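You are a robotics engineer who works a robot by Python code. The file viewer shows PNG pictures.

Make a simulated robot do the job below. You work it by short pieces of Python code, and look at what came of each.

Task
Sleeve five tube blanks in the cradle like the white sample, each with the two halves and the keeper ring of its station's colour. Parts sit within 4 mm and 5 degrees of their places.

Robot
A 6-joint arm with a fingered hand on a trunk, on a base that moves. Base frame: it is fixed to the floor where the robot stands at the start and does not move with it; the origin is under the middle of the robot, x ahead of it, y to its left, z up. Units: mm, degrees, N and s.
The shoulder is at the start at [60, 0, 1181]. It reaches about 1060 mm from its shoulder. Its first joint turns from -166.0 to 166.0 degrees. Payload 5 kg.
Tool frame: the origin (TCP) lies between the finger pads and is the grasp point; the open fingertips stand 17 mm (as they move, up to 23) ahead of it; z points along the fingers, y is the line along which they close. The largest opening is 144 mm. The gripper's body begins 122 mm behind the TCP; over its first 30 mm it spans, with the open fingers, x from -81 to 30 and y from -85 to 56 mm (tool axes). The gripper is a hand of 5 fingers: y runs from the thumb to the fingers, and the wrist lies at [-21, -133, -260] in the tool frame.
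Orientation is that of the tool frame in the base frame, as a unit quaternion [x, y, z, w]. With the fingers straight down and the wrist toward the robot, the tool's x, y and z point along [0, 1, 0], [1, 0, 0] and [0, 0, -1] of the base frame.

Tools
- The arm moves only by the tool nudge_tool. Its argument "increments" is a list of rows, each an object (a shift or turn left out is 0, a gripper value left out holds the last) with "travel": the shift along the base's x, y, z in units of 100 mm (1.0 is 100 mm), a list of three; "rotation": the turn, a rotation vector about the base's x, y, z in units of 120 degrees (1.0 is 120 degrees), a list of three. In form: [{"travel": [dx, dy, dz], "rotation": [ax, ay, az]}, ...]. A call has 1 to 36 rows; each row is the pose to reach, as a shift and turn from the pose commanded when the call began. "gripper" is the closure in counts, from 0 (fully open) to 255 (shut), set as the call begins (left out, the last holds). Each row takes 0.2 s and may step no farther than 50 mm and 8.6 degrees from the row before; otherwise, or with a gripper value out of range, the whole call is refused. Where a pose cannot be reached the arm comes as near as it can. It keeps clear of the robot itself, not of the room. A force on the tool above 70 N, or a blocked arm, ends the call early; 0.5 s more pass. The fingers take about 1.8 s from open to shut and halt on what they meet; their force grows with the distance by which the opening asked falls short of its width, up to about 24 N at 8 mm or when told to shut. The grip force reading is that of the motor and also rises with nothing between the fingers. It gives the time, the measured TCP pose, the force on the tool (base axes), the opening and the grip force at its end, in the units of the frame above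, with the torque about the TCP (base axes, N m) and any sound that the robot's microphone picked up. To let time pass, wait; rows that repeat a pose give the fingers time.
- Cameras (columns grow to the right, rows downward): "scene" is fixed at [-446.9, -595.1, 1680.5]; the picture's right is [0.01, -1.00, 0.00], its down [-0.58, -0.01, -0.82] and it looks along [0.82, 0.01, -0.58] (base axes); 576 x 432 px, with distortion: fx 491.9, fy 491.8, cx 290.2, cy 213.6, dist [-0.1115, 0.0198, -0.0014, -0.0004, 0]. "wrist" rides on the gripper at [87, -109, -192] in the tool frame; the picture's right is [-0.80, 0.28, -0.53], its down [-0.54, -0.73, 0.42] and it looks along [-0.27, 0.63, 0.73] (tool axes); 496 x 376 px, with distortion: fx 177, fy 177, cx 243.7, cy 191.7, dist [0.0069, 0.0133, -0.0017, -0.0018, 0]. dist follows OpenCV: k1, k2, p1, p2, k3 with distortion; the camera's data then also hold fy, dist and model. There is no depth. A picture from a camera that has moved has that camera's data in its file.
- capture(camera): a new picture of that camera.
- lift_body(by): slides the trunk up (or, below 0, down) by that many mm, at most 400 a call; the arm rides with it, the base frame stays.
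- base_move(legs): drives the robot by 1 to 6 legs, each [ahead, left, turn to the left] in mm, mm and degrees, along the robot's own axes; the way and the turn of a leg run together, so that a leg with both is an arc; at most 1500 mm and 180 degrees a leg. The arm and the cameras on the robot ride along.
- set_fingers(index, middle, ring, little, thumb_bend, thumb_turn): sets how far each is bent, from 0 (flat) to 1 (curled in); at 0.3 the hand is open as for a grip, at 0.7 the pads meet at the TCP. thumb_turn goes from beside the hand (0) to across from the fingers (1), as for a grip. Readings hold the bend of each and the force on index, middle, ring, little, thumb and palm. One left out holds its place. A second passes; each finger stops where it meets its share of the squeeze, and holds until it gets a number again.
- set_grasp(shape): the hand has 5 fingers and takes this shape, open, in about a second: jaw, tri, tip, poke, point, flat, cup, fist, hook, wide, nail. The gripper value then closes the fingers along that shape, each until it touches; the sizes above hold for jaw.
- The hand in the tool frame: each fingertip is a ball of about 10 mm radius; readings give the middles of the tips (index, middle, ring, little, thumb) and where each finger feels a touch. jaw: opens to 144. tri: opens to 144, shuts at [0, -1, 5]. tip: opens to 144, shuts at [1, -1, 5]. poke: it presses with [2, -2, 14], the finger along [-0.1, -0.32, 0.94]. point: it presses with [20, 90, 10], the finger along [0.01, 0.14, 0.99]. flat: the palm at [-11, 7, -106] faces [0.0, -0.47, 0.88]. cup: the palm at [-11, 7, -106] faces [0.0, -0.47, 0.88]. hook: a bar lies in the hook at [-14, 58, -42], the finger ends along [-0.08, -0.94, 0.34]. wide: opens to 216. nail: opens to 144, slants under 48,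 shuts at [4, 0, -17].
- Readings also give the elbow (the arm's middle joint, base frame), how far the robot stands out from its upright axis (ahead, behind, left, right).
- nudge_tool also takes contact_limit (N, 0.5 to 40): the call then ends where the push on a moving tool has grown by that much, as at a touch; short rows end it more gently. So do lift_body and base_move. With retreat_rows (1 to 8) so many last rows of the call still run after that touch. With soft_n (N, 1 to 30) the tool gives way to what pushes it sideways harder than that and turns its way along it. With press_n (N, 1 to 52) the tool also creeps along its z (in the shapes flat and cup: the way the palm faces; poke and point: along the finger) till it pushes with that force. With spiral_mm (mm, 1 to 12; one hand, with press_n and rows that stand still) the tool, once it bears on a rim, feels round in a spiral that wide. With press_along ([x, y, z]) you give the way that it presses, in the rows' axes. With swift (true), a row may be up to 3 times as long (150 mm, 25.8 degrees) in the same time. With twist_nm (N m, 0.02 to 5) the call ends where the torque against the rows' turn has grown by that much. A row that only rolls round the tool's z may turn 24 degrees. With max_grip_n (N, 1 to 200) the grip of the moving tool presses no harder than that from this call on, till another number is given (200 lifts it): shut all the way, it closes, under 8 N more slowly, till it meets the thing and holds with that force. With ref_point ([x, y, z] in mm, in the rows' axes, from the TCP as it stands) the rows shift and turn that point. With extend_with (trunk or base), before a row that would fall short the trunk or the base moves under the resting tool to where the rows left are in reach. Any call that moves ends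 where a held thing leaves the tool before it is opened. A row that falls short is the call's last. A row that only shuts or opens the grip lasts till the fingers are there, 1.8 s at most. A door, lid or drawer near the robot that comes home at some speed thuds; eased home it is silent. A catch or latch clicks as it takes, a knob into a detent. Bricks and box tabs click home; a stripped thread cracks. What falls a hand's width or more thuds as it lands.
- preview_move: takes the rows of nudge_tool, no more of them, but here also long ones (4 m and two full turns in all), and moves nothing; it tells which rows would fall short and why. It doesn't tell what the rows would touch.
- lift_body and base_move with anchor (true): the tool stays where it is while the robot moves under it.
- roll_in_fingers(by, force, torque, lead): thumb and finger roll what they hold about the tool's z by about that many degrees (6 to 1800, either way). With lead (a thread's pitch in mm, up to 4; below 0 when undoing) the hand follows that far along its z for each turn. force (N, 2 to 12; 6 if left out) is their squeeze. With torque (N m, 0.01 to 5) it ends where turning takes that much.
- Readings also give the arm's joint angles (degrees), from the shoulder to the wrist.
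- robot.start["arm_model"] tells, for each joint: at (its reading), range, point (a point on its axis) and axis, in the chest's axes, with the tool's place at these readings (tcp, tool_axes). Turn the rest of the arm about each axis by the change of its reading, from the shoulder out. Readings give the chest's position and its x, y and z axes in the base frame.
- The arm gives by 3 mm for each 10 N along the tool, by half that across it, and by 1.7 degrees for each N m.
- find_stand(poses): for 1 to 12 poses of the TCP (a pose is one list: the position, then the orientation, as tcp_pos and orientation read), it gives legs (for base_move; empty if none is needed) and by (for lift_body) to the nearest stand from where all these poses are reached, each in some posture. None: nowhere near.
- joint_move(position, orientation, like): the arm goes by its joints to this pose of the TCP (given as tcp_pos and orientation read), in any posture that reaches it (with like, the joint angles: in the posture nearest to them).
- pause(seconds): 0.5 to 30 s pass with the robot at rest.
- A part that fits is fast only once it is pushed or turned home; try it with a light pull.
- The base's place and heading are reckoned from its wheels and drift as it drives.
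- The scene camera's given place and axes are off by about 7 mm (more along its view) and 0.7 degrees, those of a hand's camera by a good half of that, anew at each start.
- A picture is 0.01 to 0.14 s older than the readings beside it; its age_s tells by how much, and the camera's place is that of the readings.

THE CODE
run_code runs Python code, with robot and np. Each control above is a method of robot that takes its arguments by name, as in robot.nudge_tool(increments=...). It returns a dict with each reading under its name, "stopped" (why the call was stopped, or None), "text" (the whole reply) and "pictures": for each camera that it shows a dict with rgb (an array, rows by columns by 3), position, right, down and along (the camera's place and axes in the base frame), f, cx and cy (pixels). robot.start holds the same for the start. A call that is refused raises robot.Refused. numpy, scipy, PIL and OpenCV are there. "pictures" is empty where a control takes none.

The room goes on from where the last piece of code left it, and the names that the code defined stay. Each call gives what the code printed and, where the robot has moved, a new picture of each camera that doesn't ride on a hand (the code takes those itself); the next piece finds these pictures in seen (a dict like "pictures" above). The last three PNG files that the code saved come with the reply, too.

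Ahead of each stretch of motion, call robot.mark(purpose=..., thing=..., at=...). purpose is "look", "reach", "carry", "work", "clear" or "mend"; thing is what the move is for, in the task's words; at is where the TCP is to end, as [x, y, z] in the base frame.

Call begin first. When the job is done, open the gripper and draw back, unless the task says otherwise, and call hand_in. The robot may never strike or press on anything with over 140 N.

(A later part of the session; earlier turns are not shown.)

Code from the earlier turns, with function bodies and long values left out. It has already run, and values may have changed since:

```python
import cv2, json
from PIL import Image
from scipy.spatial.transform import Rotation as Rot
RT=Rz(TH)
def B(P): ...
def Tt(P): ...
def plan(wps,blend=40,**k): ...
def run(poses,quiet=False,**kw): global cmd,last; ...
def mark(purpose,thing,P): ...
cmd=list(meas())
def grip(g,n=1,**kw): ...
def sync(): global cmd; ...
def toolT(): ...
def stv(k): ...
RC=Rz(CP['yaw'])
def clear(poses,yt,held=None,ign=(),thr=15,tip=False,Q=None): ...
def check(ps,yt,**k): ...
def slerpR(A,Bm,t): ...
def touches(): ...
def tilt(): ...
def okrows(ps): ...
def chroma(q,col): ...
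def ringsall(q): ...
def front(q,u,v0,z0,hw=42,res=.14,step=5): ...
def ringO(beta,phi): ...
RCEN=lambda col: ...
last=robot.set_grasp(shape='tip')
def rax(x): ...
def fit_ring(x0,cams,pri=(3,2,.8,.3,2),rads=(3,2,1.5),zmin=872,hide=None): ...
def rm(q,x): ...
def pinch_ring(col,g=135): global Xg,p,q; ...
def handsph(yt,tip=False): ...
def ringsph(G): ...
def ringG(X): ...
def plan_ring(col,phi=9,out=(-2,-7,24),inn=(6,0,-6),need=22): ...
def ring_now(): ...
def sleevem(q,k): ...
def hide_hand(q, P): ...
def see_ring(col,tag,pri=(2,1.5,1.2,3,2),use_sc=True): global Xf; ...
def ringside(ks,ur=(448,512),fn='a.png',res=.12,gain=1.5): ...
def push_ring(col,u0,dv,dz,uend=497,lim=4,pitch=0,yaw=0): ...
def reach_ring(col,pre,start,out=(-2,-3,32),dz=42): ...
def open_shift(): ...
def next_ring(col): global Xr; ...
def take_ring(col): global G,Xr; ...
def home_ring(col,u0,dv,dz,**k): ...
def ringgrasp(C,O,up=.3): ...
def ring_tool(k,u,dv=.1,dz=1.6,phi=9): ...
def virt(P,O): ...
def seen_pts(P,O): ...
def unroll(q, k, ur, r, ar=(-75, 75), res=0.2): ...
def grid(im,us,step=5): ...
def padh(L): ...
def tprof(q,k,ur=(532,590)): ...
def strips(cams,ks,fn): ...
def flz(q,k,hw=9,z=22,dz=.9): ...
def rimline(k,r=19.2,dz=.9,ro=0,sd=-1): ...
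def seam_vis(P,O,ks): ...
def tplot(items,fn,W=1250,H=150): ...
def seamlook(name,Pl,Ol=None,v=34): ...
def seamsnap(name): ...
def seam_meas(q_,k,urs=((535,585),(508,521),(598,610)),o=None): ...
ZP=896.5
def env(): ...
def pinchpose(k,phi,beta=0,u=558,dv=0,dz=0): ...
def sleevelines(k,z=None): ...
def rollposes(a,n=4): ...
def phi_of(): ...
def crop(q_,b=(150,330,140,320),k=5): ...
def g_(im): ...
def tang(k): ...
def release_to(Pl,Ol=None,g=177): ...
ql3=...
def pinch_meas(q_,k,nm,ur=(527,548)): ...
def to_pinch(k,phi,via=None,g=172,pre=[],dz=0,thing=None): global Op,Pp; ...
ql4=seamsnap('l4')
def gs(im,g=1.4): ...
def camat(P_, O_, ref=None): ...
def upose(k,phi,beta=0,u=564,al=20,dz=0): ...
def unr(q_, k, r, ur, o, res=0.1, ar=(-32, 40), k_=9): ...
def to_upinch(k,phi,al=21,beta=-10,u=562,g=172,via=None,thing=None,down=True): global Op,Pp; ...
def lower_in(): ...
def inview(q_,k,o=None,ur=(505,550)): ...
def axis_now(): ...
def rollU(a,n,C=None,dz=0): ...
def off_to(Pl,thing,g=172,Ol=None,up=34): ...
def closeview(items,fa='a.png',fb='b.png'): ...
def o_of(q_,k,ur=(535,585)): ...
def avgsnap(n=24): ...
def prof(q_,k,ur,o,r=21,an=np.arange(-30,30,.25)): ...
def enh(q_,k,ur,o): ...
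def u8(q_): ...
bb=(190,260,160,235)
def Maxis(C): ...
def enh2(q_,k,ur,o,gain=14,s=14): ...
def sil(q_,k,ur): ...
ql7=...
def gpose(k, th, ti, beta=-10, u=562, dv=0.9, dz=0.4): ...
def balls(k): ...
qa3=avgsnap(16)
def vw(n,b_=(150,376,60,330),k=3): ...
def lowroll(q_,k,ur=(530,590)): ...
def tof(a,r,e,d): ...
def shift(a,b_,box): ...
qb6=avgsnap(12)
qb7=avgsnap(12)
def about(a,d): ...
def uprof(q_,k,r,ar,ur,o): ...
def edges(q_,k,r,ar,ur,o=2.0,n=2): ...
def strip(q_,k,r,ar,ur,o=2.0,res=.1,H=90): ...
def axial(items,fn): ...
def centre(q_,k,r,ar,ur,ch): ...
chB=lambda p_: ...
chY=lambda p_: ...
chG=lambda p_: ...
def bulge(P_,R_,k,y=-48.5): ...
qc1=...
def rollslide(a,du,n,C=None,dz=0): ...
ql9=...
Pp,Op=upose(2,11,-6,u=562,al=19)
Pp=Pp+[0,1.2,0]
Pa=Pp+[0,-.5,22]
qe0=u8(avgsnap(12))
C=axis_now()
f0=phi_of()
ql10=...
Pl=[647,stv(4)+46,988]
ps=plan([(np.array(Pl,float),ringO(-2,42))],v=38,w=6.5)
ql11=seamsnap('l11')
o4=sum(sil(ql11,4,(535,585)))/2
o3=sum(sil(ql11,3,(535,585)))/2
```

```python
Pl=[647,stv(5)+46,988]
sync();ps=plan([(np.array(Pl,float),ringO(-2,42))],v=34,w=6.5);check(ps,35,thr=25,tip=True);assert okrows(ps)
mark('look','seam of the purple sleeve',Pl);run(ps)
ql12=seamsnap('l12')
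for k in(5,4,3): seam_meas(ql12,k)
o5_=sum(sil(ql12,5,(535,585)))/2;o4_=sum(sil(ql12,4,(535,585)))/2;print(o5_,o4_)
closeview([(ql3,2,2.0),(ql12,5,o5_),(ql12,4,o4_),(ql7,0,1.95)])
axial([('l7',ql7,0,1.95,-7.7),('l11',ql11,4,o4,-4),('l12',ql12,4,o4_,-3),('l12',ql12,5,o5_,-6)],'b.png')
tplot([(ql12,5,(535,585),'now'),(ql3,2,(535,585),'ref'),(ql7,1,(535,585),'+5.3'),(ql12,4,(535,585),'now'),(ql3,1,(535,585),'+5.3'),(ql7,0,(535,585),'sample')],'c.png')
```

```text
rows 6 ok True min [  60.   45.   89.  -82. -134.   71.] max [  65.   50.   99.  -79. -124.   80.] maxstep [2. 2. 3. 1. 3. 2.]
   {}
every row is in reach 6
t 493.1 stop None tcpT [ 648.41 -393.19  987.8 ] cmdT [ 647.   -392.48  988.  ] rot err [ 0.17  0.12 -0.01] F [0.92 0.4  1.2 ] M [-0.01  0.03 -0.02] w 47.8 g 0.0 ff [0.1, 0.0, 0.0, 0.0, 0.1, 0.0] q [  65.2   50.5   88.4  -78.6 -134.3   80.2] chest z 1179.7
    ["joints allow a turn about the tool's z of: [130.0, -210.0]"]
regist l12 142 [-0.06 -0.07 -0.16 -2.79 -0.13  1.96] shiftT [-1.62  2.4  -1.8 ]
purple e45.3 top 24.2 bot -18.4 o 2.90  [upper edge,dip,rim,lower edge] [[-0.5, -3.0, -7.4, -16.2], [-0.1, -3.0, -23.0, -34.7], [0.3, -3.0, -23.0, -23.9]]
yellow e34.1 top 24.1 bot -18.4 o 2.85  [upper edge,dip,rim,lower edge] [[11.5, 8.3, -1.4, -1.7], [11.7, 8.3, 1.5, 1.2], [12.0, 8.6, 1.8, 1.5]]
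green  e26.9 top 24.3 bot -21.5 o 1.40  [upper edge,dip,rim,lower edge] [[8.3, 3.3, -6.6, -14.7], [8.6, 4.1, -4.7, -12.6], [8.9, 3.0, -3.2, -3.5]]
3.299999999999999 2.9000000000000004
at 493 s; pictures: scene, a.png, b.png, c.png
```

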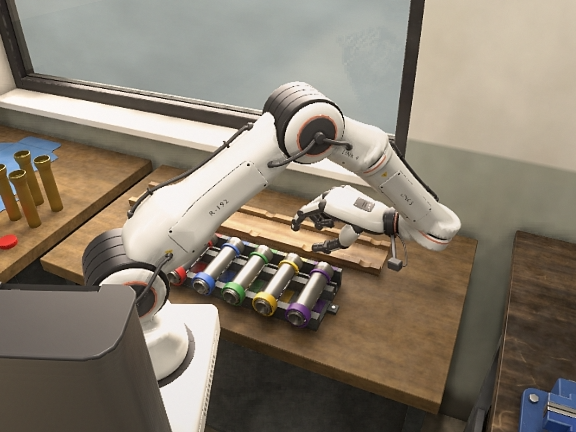

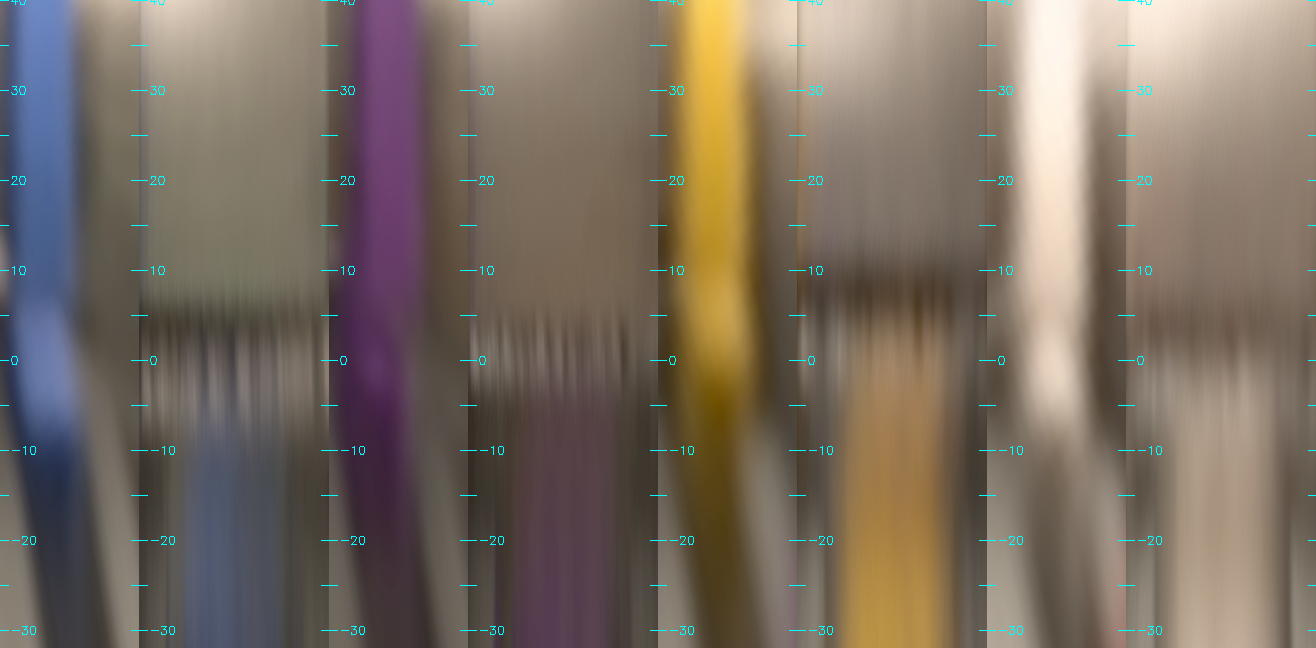

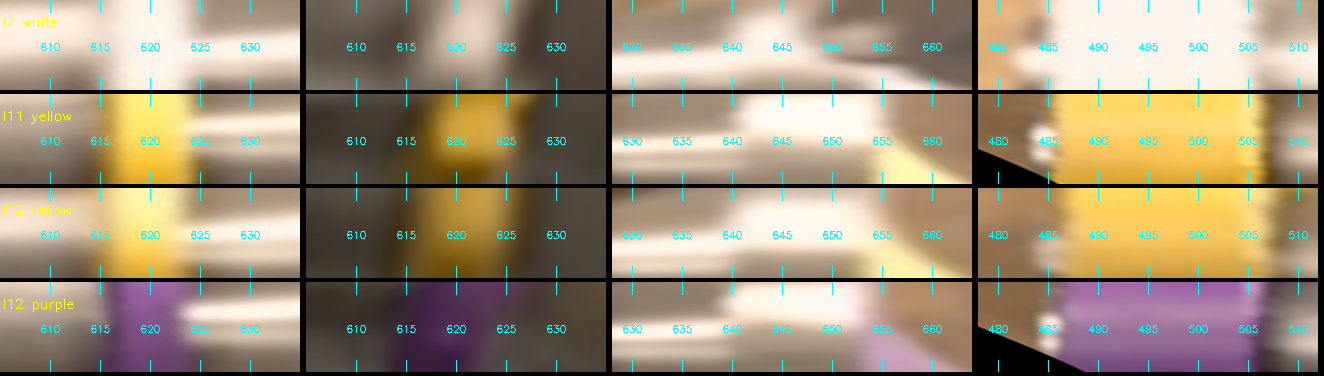

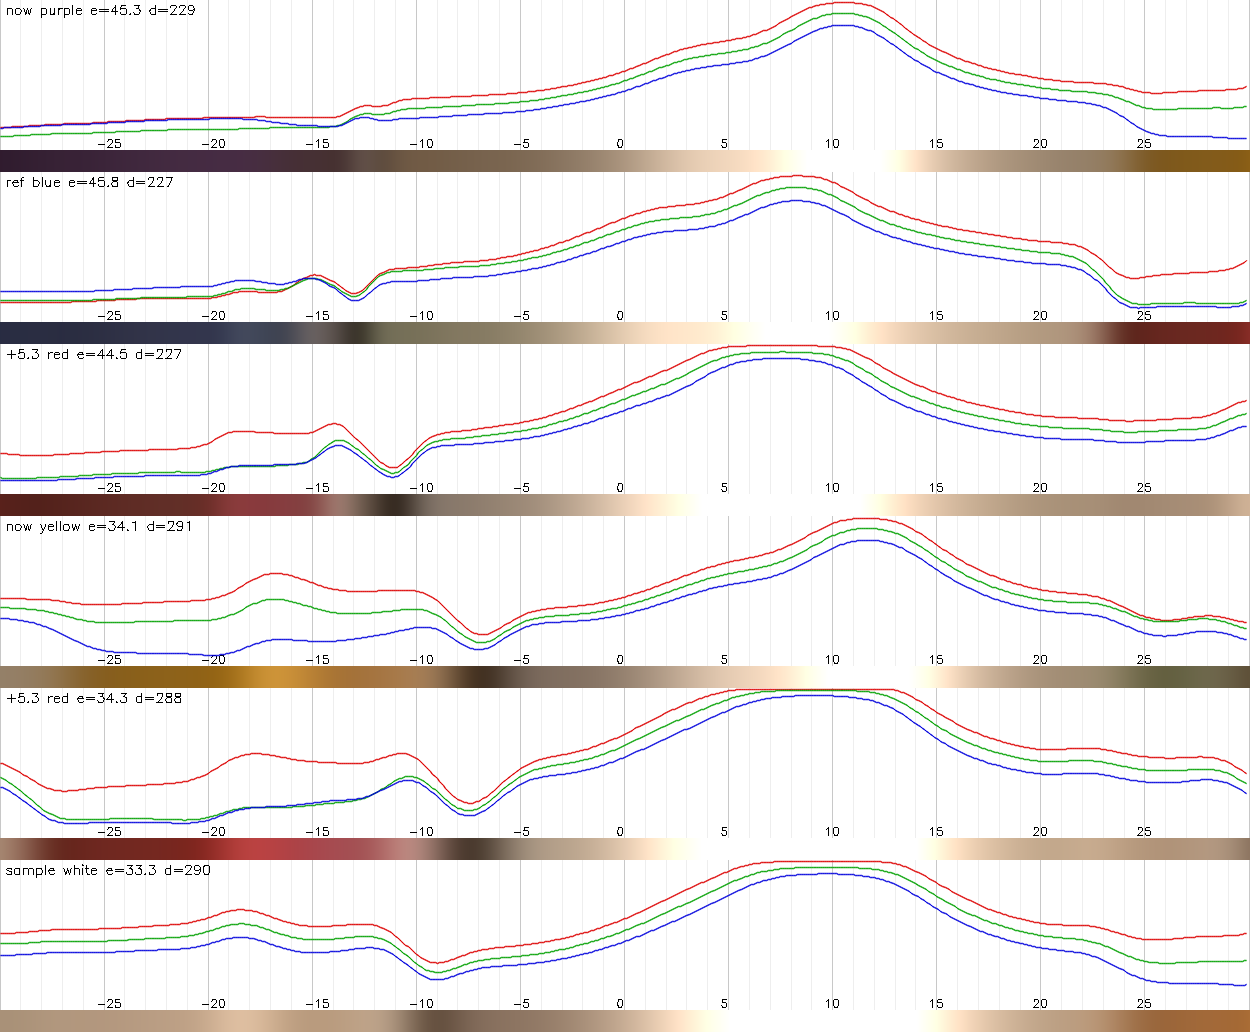

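```python
def to_gpinch(k,th,ti,thing,g=173,u=560,beta=-8,via=None):
    global Pp,Op
    sync();Pp,Op,ph=gpose(k,th,ti,beta=beta,u=u,dv=1.3);Pa=Pp-Op[:,2]*[0,.5,1]*30
    print(Pp,ph,'bulge',bulge(Pp,Op,k+1) if k<5 else None,clear([(B(Pp),RT@Op)],33.5,thr=9,tip=True))
    w=(via if via is not None else [(Pa+[8,0,24],slerpR(Op,ringO(-2,42),.12),24)])+[(Pa,Op)]
    ps=plan(w,v=34,w=6.5,v0=8);check(ps,34,thr=7,tip=True);assert okrows(ps)
    mark('mend',thing,Pp)
    run(ps,gripper=g)
    sync();run(plan([(Pp,Op)],v=5,w=6,v0=5,v1=4),contact_limit=3)
    print(last['fingertips'],touches(),toolT()[0]-Pp,balls(k))
to_gpinch(4,-7.5,7.5,'yellow sleeve: lift it a little, roll it level and set it down')
qy0=seamsnap('y0');qy0=u8(avgsnap(12))
Image.fromarray(cv2.resize(qy0['rgb'][130:376,90:330],None,fx=4,fy=4,interpolation=cv2.INTER_CUBIC)).save('a.png')
```

```text
[ 559.33 -357.51  901.67] 8.90000000000001 bulge 2.3877204711983637 {('index', 'sleeve3'): (7.9, 0), ('index', 'sleeve4'): (4.3, 0), ('index', 'tube4'): (8.2, 0), ('thumb', 'sleeve4'): (1.4, 0), ('thumb', 'tube4'): (4.3, 0), ('thumb', 'sleeve5'): (8.7, 0)}
rows 9 ok True min [  62.   22.   90. -114. -131.   42.] max [ 65.  49. 126. -81. -79.  77.] maxstep [1. 6. 7. 7. 9. 7.]
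   {}
every row is in reach 9
t 495.3 stop None tcpT [ 559.97 -358.    931.4 ] cmdT [ 559.33 -359.8   931.02] rot err [-0.19 -0.07  0.12] F [ 0.04  0.67 -0.7 ] M [-0.03  0.03  0.02] w 47.8 g 0.1 ff [0.0, 0.0, 0.0, 0.0, 0.1, 0.0] q [  61.9   21.8  125.9 -114.4  -79.    41.6] chest z 1179.7
    ["joints allow a turn about the tool's z of: [50.0, -100.0]"]
t 497.0 stop None tcpT [ 558.2 -359.2  901. ] cmdT [ 559.33 -357.51  901.67] rot err [-0.2  -0.08  0.24] F [ 0.16 -0.37 -0.4 ] M [ 0.02 -0.01  0.02] w 47.8 g 0.1 ff [0.0, 0.0, 0.0, 0.1, 0.0, 0.0] q [  62.    26.   125.7 -114.4  -75.6   37.4] chest z 1179.6
    ["joints allow a turn about the tool's z of: [60.0, -100.0]"]
[[-0.1, 33.7, 5.7], [-13.3, -6.6, -66.4], [-34.9, -9.9, -78.2], [-52.1, -10.4, -87.6], [0.1, -33.4, 4.1]] [None, None, None, None, None] [-1.13 -1.69 -0.67] thumb r,ang (34.8, -8.2) index (32.3, 6.5)
regist y0 63 [ 0.05  0.04  0.2  -0.36 -0.55  0.96] shiftT [-0.21  1.   -0.56]
at 497 s; pictures: scene, a.png
```

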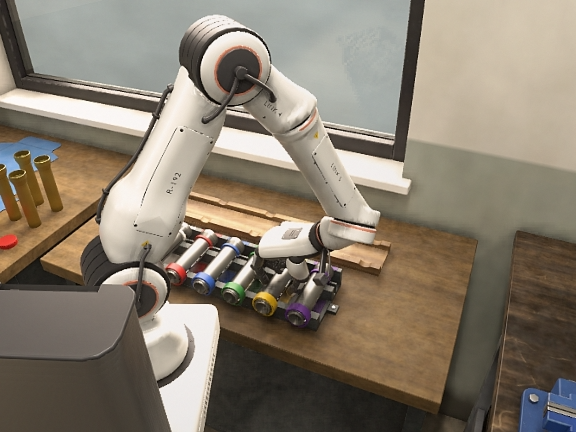

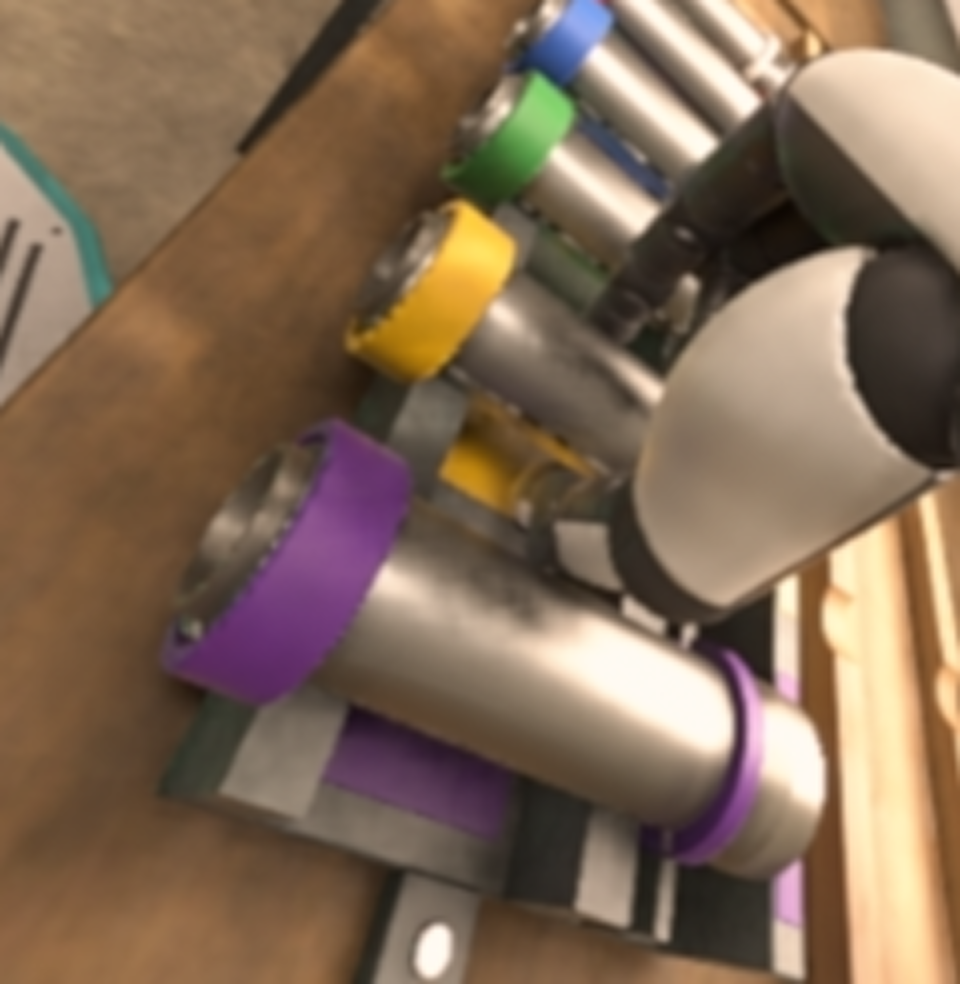

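```python
Pc=Tt(cmd[0]);run([(B(Pc+[0,.3,1.3]),cmd[1].copy())]);print(balls(4))
grip(255,max_grip_n=24);print(last['fingertips'],touches(),phi_of());tang(4);print(balls(4))
qy1=seamsnap('y1');qy1=u8(avgsnap(12))
def lift_(h=5.5):
    Pc=Tt(cmd[0]);z0=toolT()[0]
    run([(B(Pc+[0,0,x]),cmd[1].copy()) for x in(h/3,2*h/3,h,h,h)]);print(last['fingertips'],touches(),toolT()[0]-z0)
t=touches()
if t[0] is not None and t[4] is not None:
    lift_()
    qy2=seamsnap('y2');qy2=u8(avgsnap(12))
    Image.fromarray(gs(np.concatenate([crop(u8(x),bb,7) for x in(qy0,qy1,qy2)],1))).save('a.png')
    print('ring',shift(qy1,qy2,(185,224,174,215)),'green ring',shift(qy1,qy2,(150,180,198,230)))
```

```text
t 497.5 stop None tcpT [ 557.27 -358.29  903.  ] cmdT [ 559.33 -357.21  902.97] rot err [-0.3  -0.09  0.11] F [-0.56 -0.46 -0.2 ] M [-0.04 -0.02 -0.01] w 47.8 g 0.1 ff [0.0, 0.0, 0.0, 0.0, 0.0, 0.1] q [  62.    25.6  125.8 -114.4  -75.7   37.6] chest z 1180.4
    ["joints allow a turn about the tool's z of: [60.0, -100.0]"]
thumb r,ang (33.7, -5.0) index (33.5, 9.6)
t 499.0 stop None tcpT [ 557.32 -358.16  902.6 ] cmdT [ 559.33 -357.21  902.97] rot err [-0.19 -0.07  0.12] F [ 0.47  0.42 -0.7 ] M [ 0.06  0.01 -0.02] w 37.4 g 24.2 ff [21.6, 0.0, 0.0, 0.0, 21.3, 0.1] q [  62.    25.7  125.7 -114.3  -75.7   37.6] chest z 1180.3
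    ['mean force: [0.19, 0.01, -0.07]', 'touch: [[1.3, 21.3, 6.5], -, -, -, [-1.2, -19.4, 3.7]]', "joints allow a turn about the tool's z of: [60.0, -100.0]"]
[[1.1, 27.9, 5.4], [-11.5, -4.5, -78.1], [-34.7, -9.1, -88.2], [-51.3, -8.4, -96.2], [-0.1, -28.8, 3.6]] [[1.3, 21.3, 6.5], None, None, None, [-1.2, -19.4, 3.7]] 8.707783357713984
[556.94  22.36   2.78] 22.5 7.1
[559.03 -18.34  -0.29] 18.3 -0.9
thumb r,ang (29.0, -4.3) index (27.8, 9.3)
regist y1 69 [ 0.02  0.01  0.04 -0.37 -0.01 -0.32] shiftT [-0.39 -0.29 -0.06]
t 500.5 stop None tcpT [ 557.86 -357.39  906.2 ] cmdT [ 559.33 -357.21  908.47] rot err [-0.19 -0.07  0.12] F [-0.16  0.37 -7.7 ] M [-0.02  0.    0.  ] w 37.0 g 24.3 ff [19.1, 0.1, 0.0, 0.0, 20.0, 0.0] q [  62.    25.2  125.9 -114.4  -76.    38. ] chest z 1180.3
    ['mean force: [-0.07, 0.11, -7.13]', 'touch: [[1.3, 20.7, 6.2], -, -, -, [-0.1, -20.7, 5.0]]', "joints allow a turn about the tool's z of: [60.0, -100.0]"]
[[1.1, 27.2, 5.0], [-11.5, -2.7, -83.6], [-35.0, -6.1, -93.7], [-51.9, -6.6, -100.4], [-0.1, -28.8, 3.6]] [[1.3, 20.7, 6.2], None, None, None, [-0.1, -20.7, 5.0]] [0.54 0.78 3.6 ]
regist y2 63 [ 0.02  0.08  0.12 -0.45  0.66  1.1 ] shiftT [ 0.5   0.27 -1.24]
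ring [-1.58  1.18] green ring [-1.09  1.02]
at 500 s; pictures: scene, a.png
```

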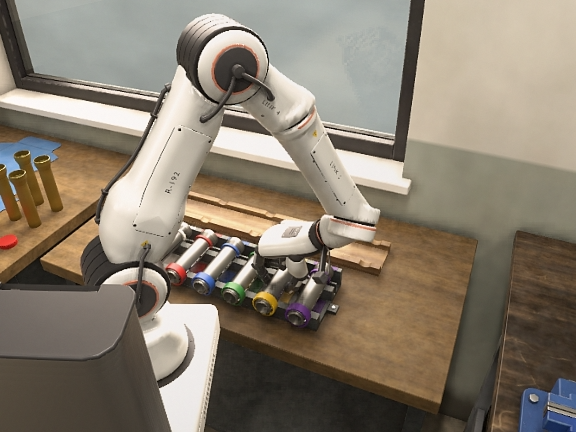

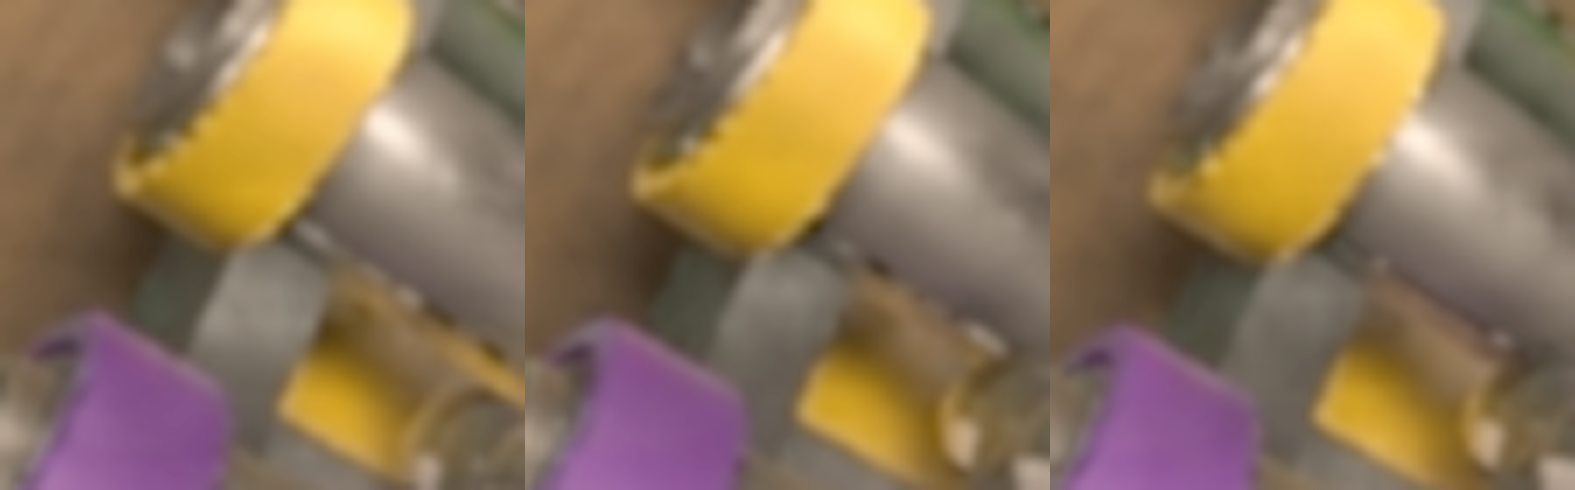

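```python
def airroll(a,h=5.5):
    P_,R_=toolT();t=touches();Cc=P_+R_@((np.array(t[0])+np.array(t[4]))/2)
    ax=RC@np.array([1.,0,0]);Pc=Tt(cmd[0]);Rc=RT.T@cmd[1];C2=Cc+(Pc-P_);ps=[]
    for f,dz in((.25,0),(.5,0),(.75,0),(1,0),(1,0),(1,-h/3),(1,-2*h/3),(1,-h+.4),(1,-h+.4),(1,-h+.4)):
        Rr=Rot.from_rotvec(ax*np.radians(a*f)).as_matrix();ps.append((B(C2+Rr@(Pc-C2)+[0,0,dz]),RT@Rr@Rc))
    f0=phi_of();run(ps,twist_nm=.35);print(phi_of()-f0,last['fingertips'],touches())
airroll(6.2);print(balls(4),'bulge',bulge(*toolT(),5,y=-45))
qy3=seamsnap('y3');qy3=u8(avgsnap(12))
grip(255,max_grip_n=3);print(last['fingertips'],touches())
qy4=seamsnap('y4');qy4=u8(avgsnap(12))
Image.fromarray(gs(np.concatenate([crop(u8(x),bb,7) for x in(qy1,qy3,qy4)],1))).save('a.png')
tplot([(qy0,4,(515,552),'before'),(qy3,4,(515,552),'set down'),(qy4,4,(515,552),'eased'),(qb6,1,(515,552),'red eased'),(qb7,1,(515,552),'red open'),(qa3,1,(515,552),'+5.3 state')],'b.png')
```

```text
t 502.5 stop None tcpT [ 558.01 -360.26  904.8 ] cmdT [ 559.33 -357.8   903.25] rot err [ 0.23 -0.16  0.07] F [-0.16 -0.39  2.2 ] M [-0.03  0.03 -0.05] w 36.6 g 23.8 ff [22.3, 0.0, 0.0, 0.0, 22.8, 0.1] q [  64.7   30.2  122.3 -110.8  -83.5   38.4] chest z 1180.4
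    ['mean force: [-0.34, -0.45, 2.59]', 'touch: [[1.3, 21.5, 7.0], -, -, -, [-0.3, -20.0, 5.5]]', "joints allow a turn about the tool's z of: [60.0, -110.0]"]
6.621727052513448 [[1.1, 27.2, 5.0], [-11.5, -2.7, -83.6], [-35.0, -6.1, -93.7], [-51.9, -6.6, -100.4], [-0.1, -28.8, 3.6]] [[1.3, 21.5, 7.0], None, None, None, [-0.3, -20.0, 5.5]]
thumb r,ang (30.1, -6.0) index (26.5, 22.5) bulge 0.5050640632515311
regist y3 48 [-0.02  0.03 -0.04  0.09 -0.24 -0.08] shiftT [-0.11  0.1   0.23]
t 503.2 stop None tcpT [ 557.88 -360.21  904.4 ] cmdT [ 559.33 -357.8   903.25] rot err [ 0.12 -0.19  0.06] F [ 0.19 -1.44  2.4 ] M [-0.06  0.01 -0.02] w 37.8 g 5.9 ff [7.4, 0.0, 0.0, 0.0, 8.4, 0.0] q [  64.6   30.2  122.3 -110.9  -83.4   38.3] chest z 1180.3
    ['mean force: [-0.56, -0.7, 1.86]', 'touch: [[-0.1, 21.6, 6.4], -, -, -, [0.1, -19.9, 5.0]]', "joints allow a turn about the tool's z of: [60.0, -110.0]"]
[[0.6, 27.8, 5.6], [-11.5, -2.7, -83.6], [-35.0, -6.1, -93.7], [-51.9, -6.6, -100.4], [0.1, -29.1, 4.4]] [[-0.1, 21.6, 6.4], None, None, None, [0.1, -19.9, 5.0]]
regist y4 55 [-0.26 -0.06 -0.11 -0.53 -0.32  1.55] shiftT [ 0.03  1.36 -0.97]
at 503 s; pictures: scene, a.png, b.png
```

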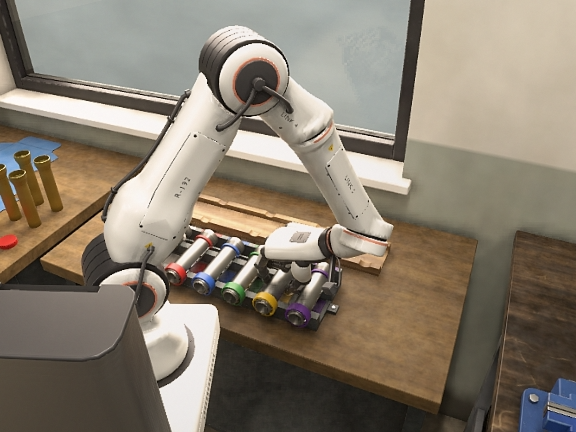

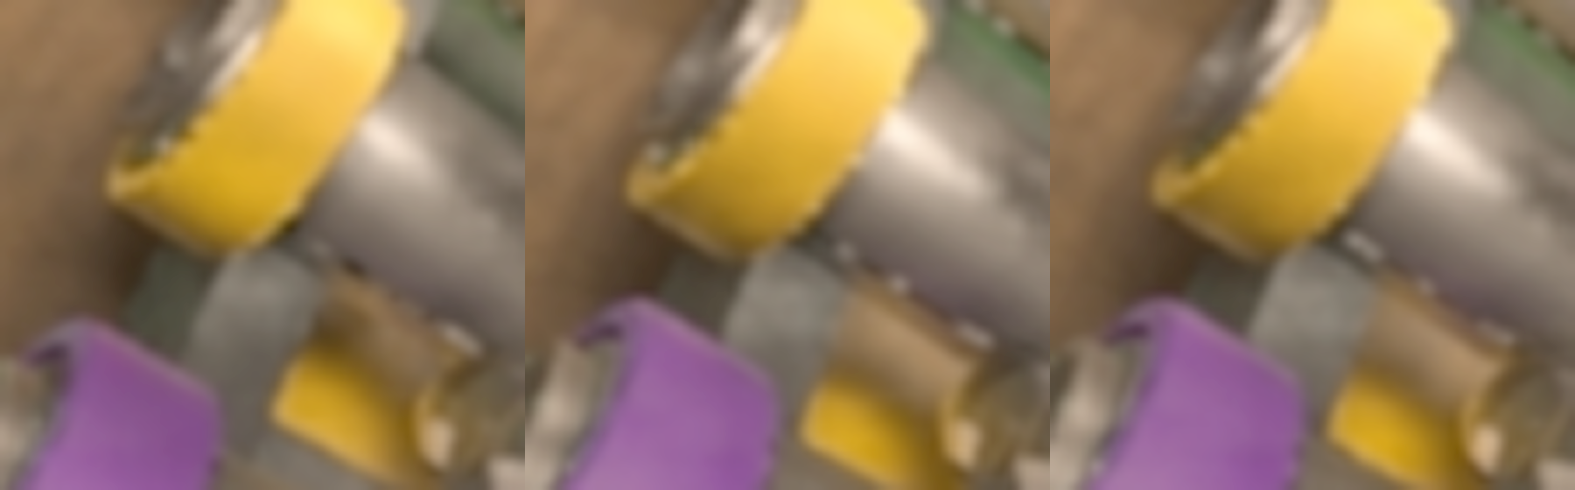

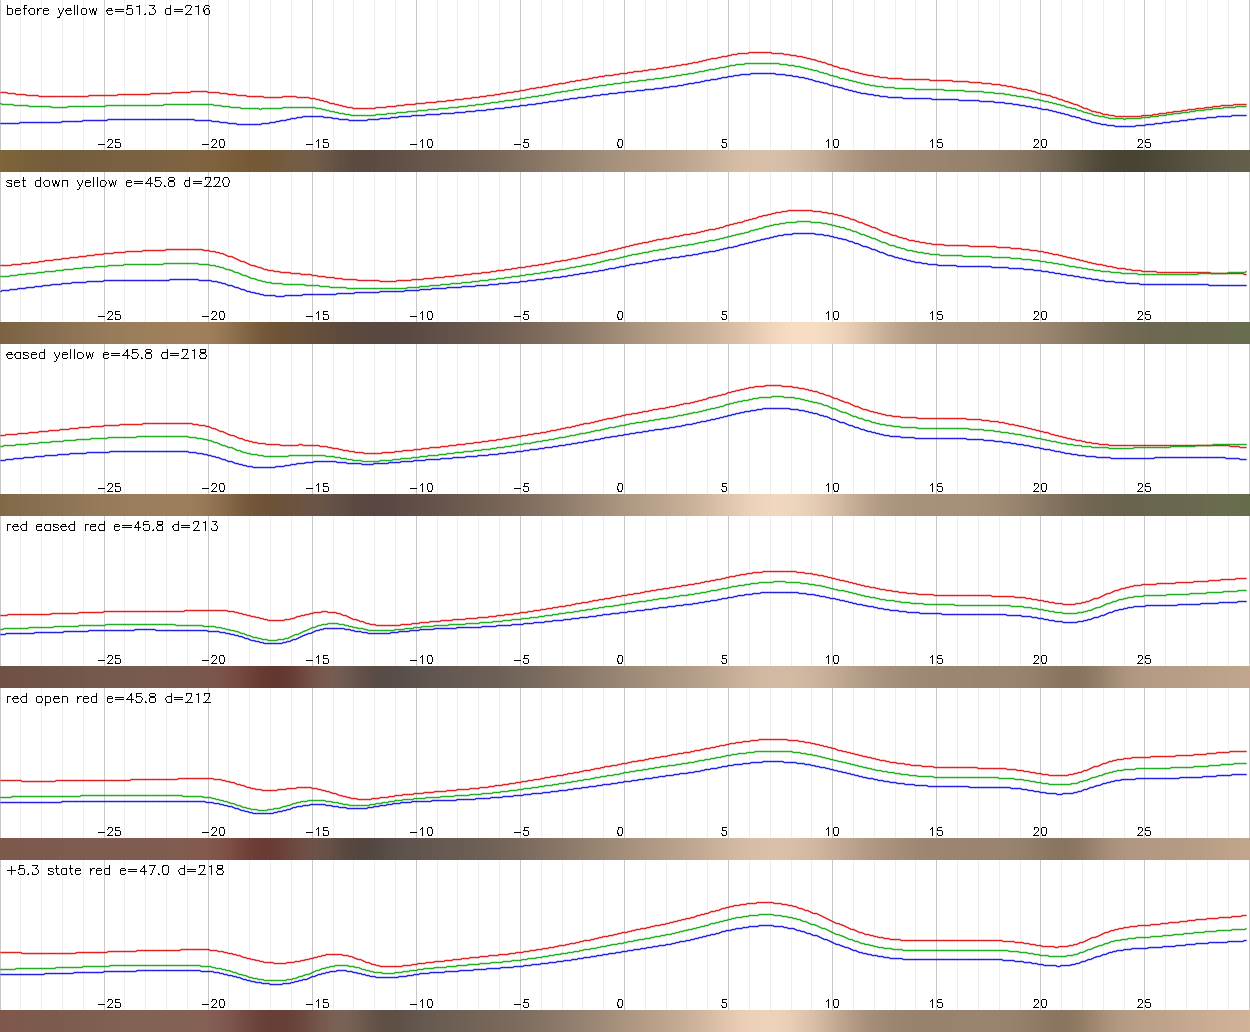

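```python
P_,R_=toolT();mark('clear','yellow sleeve',P_+[0,-8,45])
Pc=Tt(cmd[0]);run([(B(Pc+[0,1.3,.8]),cmd[1].copy())]);print(last['fingertips'],touches())
grip(179);print(last['fingertips'],touches(),balls(4),'bulge',bulge(*toolT(),5,y=-46.5))
qy5=seamsnap('y5');qy5=u8(avgsnap(12))
Image.fromarray(gs(np.concatenate([crop(u8(x),bb,7) for x in(qy0,qy4,qy5)],1))).save('a.png')
tplot([(qy0,4,(515,552),'before'),(qy4,4,(515,552),'eased'),(qy5,4,(515,552),'open'),(qb7,1,(515,552),'red open'),(qa3,1,(515,552),'+5.3 state')],'b.png')
```

```text
t 504.0 stop None tcpT [ 557.38 -358.79  904.1 ] cmdT [ 559.33 -356.5   904.05] rot err [ 0.08 -0.07  0.09] F [-0.36 -2.44  1.5 ] M [-0.05 -0.   -0.04] w 38.5 g 3.1 ff [2.6, 0.1, 0.0, 0.0, 4.5, 0.0] q [  64.6   30.1  122.5 -110.9  -83.3   38.3] chest z 1180.3
    ['touch: [[-0.4, 19.8, 7.4], -, -, -, [0.1, -20.7, 4.9]]', "joints allow a turn about the tool's z of: [60.0, -110.0]"]
[[-0.5, 29.2, 6.3], [-12.4, -4.0, -79.3], [-34.9, -8.9, -89.1], [-51.6, -9.3, -97.7], [-0.7, -30.2, 3.5]] [[-0.4, 19.8, 7.4], None, None, None, [0.1, -20.7, 4.9]]
t 504.7 stop None tcpT [ 557.64 -358.14  903.3 ] cmdT [ 559.33 -356.5   904.05] rot err [ 0.23 -0.16  0.07] F [ 0.71 -0.89 -0.6 ] M [-0.03 -0.    0.01] w 40.8 g 0.1 ff [0.0, 0.1, 0.1, 0.0, 0.5, 0.1] q [  64.6   30.2  122.5 -110.8  -83.3   38.3] chest z 1180.3
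    ['mean force: [-0.15, -1.31, 1.1]', 'touch: [-, -, -, -, [0.5, -22.7, 6.2]]', "joints allow a turn about the tool's z of: [60.0, -110.0]"]
[[-0.2, 30.1, 6.1], [-11.3, -4.7, -78.2], [-34.9, -8.9, -89.1], [-52.1, -8.6, -96.9], [-0.8, -32.9, 4.4]] [None, None, None, None, [0.5, -22.7, 6.2]] thumb r,ang (32.2, -11.4) index (30.9, 16.1) bulge -0.01567480038187341
regist y5 55 [-0.21 -0.05 -0.19 -1.24 -0.21  1.76] shiftT [-0.33  1.39 -1.63]
at 505 s; pictures: scene, a.png, b.png
```

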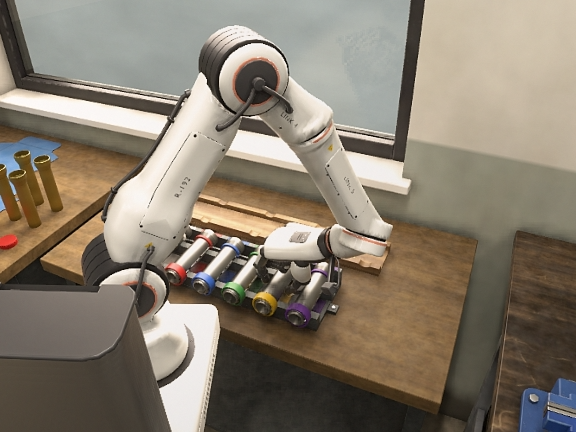

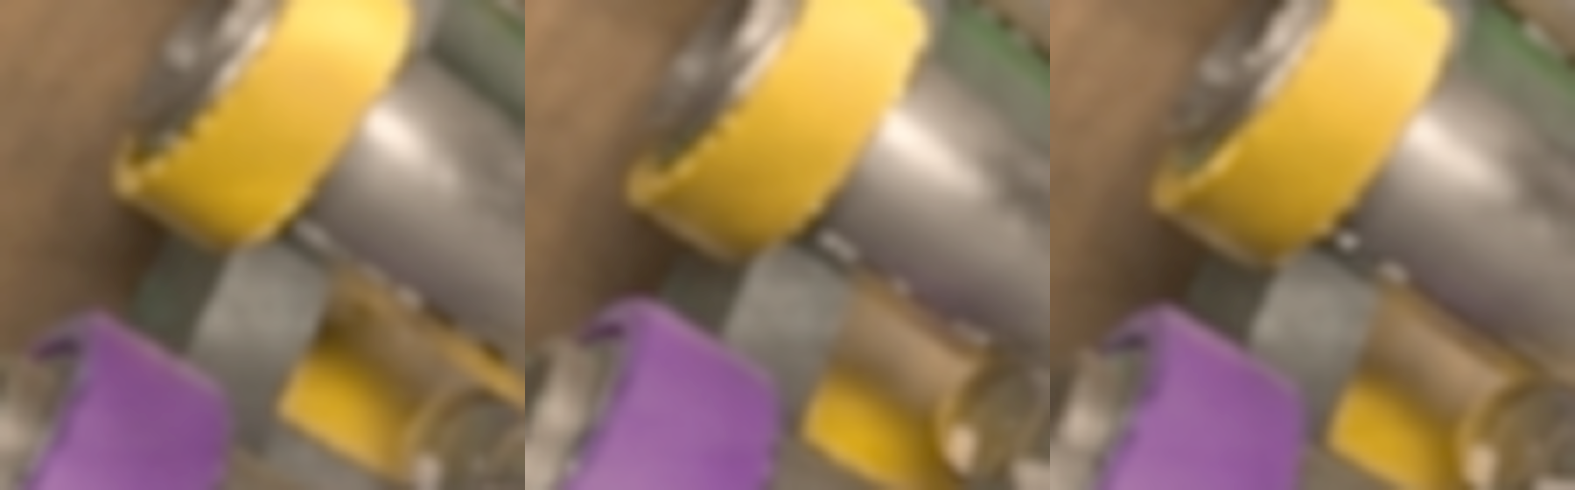

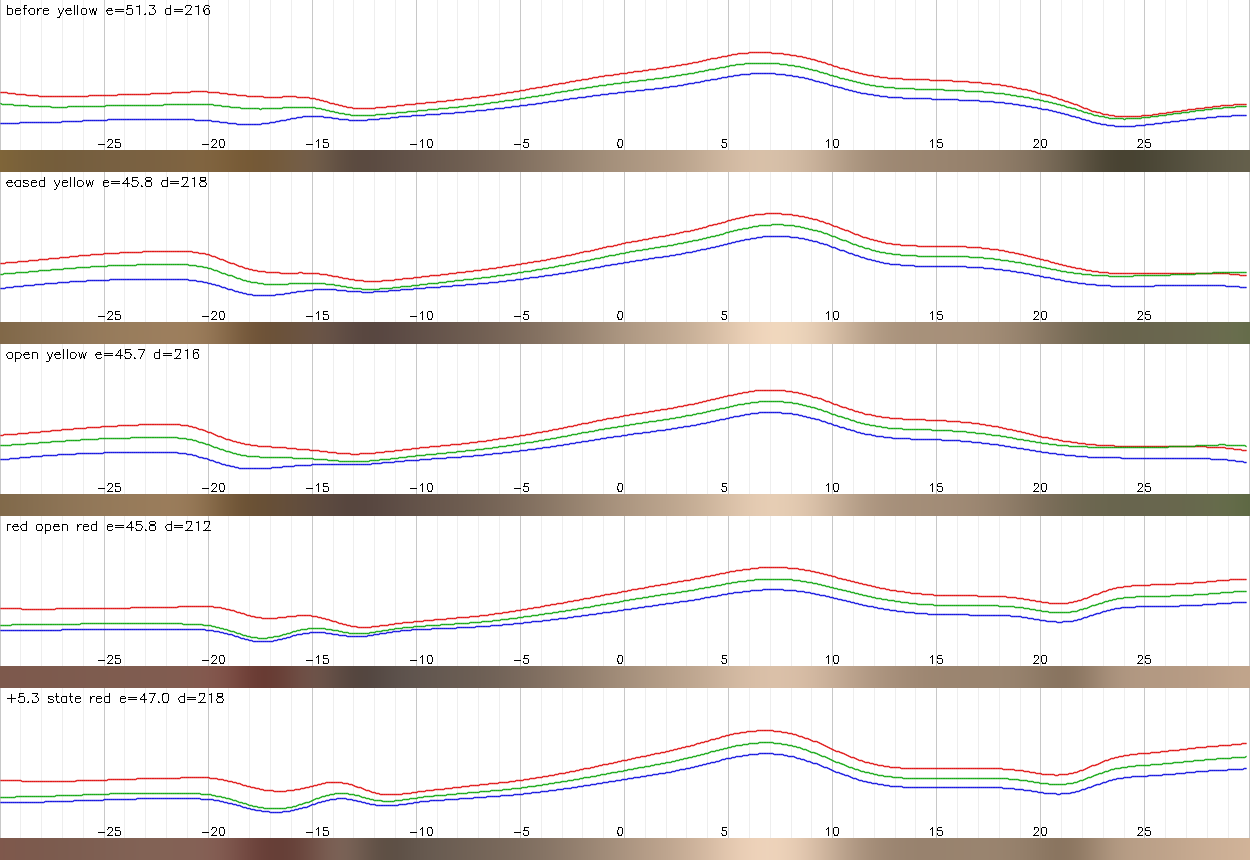

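```python
sync();P_,R_=toolT();Tb=P_+R_@np.array([0,-32.9,4.4])
run([(B(p_),RT@r_) for p_,r_ in(about(-2.2,[0,-.2,.5]),about(-4.5,[0,-.6,1.5]))]);print(last['fingertips'],touches(),balls(4),'bulge',bulge(*toolT(),5,y=-47.5))
grip(174);print(last['fingertips'],touches(),balls(4))
assert all(t is None for t in touches())
P_,R_=toolT();Pq,Oq,_=gpose(5,-16,20,beta=-8,u=560,dv=1.3)
to_gpinch(5,-16,20,'purple sleeve: lift it a little, roll it level and set it down',g=174,via=[(P_+[0,-6,52],R_,18),(Pq+[0,-10,56],Oq,18)])
qp0=seamsnap('p0');qp0=u8(avgsnap(12))
Image.fromarray(cv2.resize(qp0['rgb'][130:376,90:330],None,fx=4,fy=4,interpolation=cv2.INTER_CUBIC)).save('a.png')
tplot([(qp0,5,(515,552),'before'),(qp0,4,(515,548),'now'),(qy0,3,(515,548),'green ref')],'b.png')
```

```text
t 505.6 stop None tcpT [ 557.07 -357.84  902.8 ] cmdT [ 557.64 -357.82  902.36] rot err [-0.03  0.16  0.17] F [0.23 0.97 0.  ] M [ 0.02  0.01 -0.01] w 42.2 g 0.0 ff [0.0, 0.0, 0.0, 0.0, 0.2, 0.0] q [  62.7   27.   124.9 -113.3  -78.    37.7] chest z 1180.3
    ["joints allow a turn about the tool's z of: [60.0, -100.0]"]
[[0.9, 31.3, 5.9], [-12.9, -4.9, -77.2], [-34.0, -9.4, -88.9], [-52.0, -9.0, -94.1], [-0.8, -32.9, 4.4]] [None, None, None, None, None] thumb r,ang (32.5, -7.8) index (31.7, 10.7) bulge 2.2264115541438514
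t 506.3 stop None tcpT [ 557.29 -357.85  902.8 ] cmdT [ 557.64 -357.82  902.36] rot err [-0.02  0.17  0.04] F [0.52 0.55 0.1 ] M [ 0.   -0.03  0.  ] w 44.6 g 0.1 ff [0.0, 0.0, 0.0, 0.0, 0.1, 0.0] q [  62.7   27.   124.9 -113.3  -78.1   37.7] chest z 1180.4
    ['mean force: [-0.11, 0.03, -0.39]', "joints allow a turn about the tool's z of: [60.0, -100.0]"]
[[-0.3, 33.5, 5.2], [-12.4, -5.2, -74.3], [-34.5, -8.5, -83.3], [-52.2, -9.7, -92.9], [-0.8, -32.9, 4.4]] [None, None, None, None, None] thumb r,ang (32.5, -7.9) index (33.9, 12.2)
[ 559.33 -438.72  902.56] 19.367728830683145 bulge None {('index', 'sleeve5'): (4.3, 0), ('index', 'tube5'): (8.8, 0), ('thumb', 'sleeve5'): (1.3, 0), ('thumb', 'tube5'): (3.7, 0)}
rows 8 ok True min [  63.   22.  109. -113. -102.   39.] max [  73.   36.  125. -110.  -79.   50.] maxstep [4. 4. 5. 1. 7. 4.]
   {('index', 'sleeve4'): (6.4, 0), ('thumb', 'sleeve4'): (1.8, 0), ('thumb', 'tube4'): (5.6, 0)}
every row is in reach 8
t 508.5 stop None tcpT [ 558.81 -444.3   930.6 ] cmdT [ 559.33 -443.64  930.58] rot err [-0.17  0.01  0.02] F [0.39 0.6  0.9 ] M [0.02 0.01 0.01] w 45.7 g 0.0 ff [0.1, 0.0, 0.0, 0.1, 0.0, 0.0] q [  73.    35.7  108.9 -110.5  -99.6   47.3] chest z 1180.4
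    ["joints allow a turn about the tool's z of: [100.0, -110.0]"]
t 510.0 stop None tcpT [ 558.56 -436.89  901.9 ] cmdT [ 559.33 -438.72  902.56] rot err [-0.28 -0.03  0.12] F [-0.3  0.2 -0.3] M [0.05 0.02 0.  ] w 45.7 g 0.0 ff [0.1, 0.1, 0.0, 0.0, 0.1, 0.0] q [  72.5   38.6  109.3 -111.4  -95.9   43.8] chest z 1180.3
    ["joints allow a turn about the tool's z of: [100.0, -100.0]"]
[[-0.3, 33.5, 5.2], [-12.1, -6.4, -67.7], [-36.2, -9.8, -77.8], [-51.3, -12.5, -87.8], [-0.3, -34.4, 4.3]] [None, None, None, None, None] [-0.77  1.82 -0.66] thumb r,ang (32.5, -18.4) index (35.4, 18.3)
regist p0 47 [-0.03 -0.04 -0.04 -0.47  2.6  -0.09] shiftT [ 1.17 -1.6  -1.75]
at 510 s; pictures: scene, a.png, b.png
```

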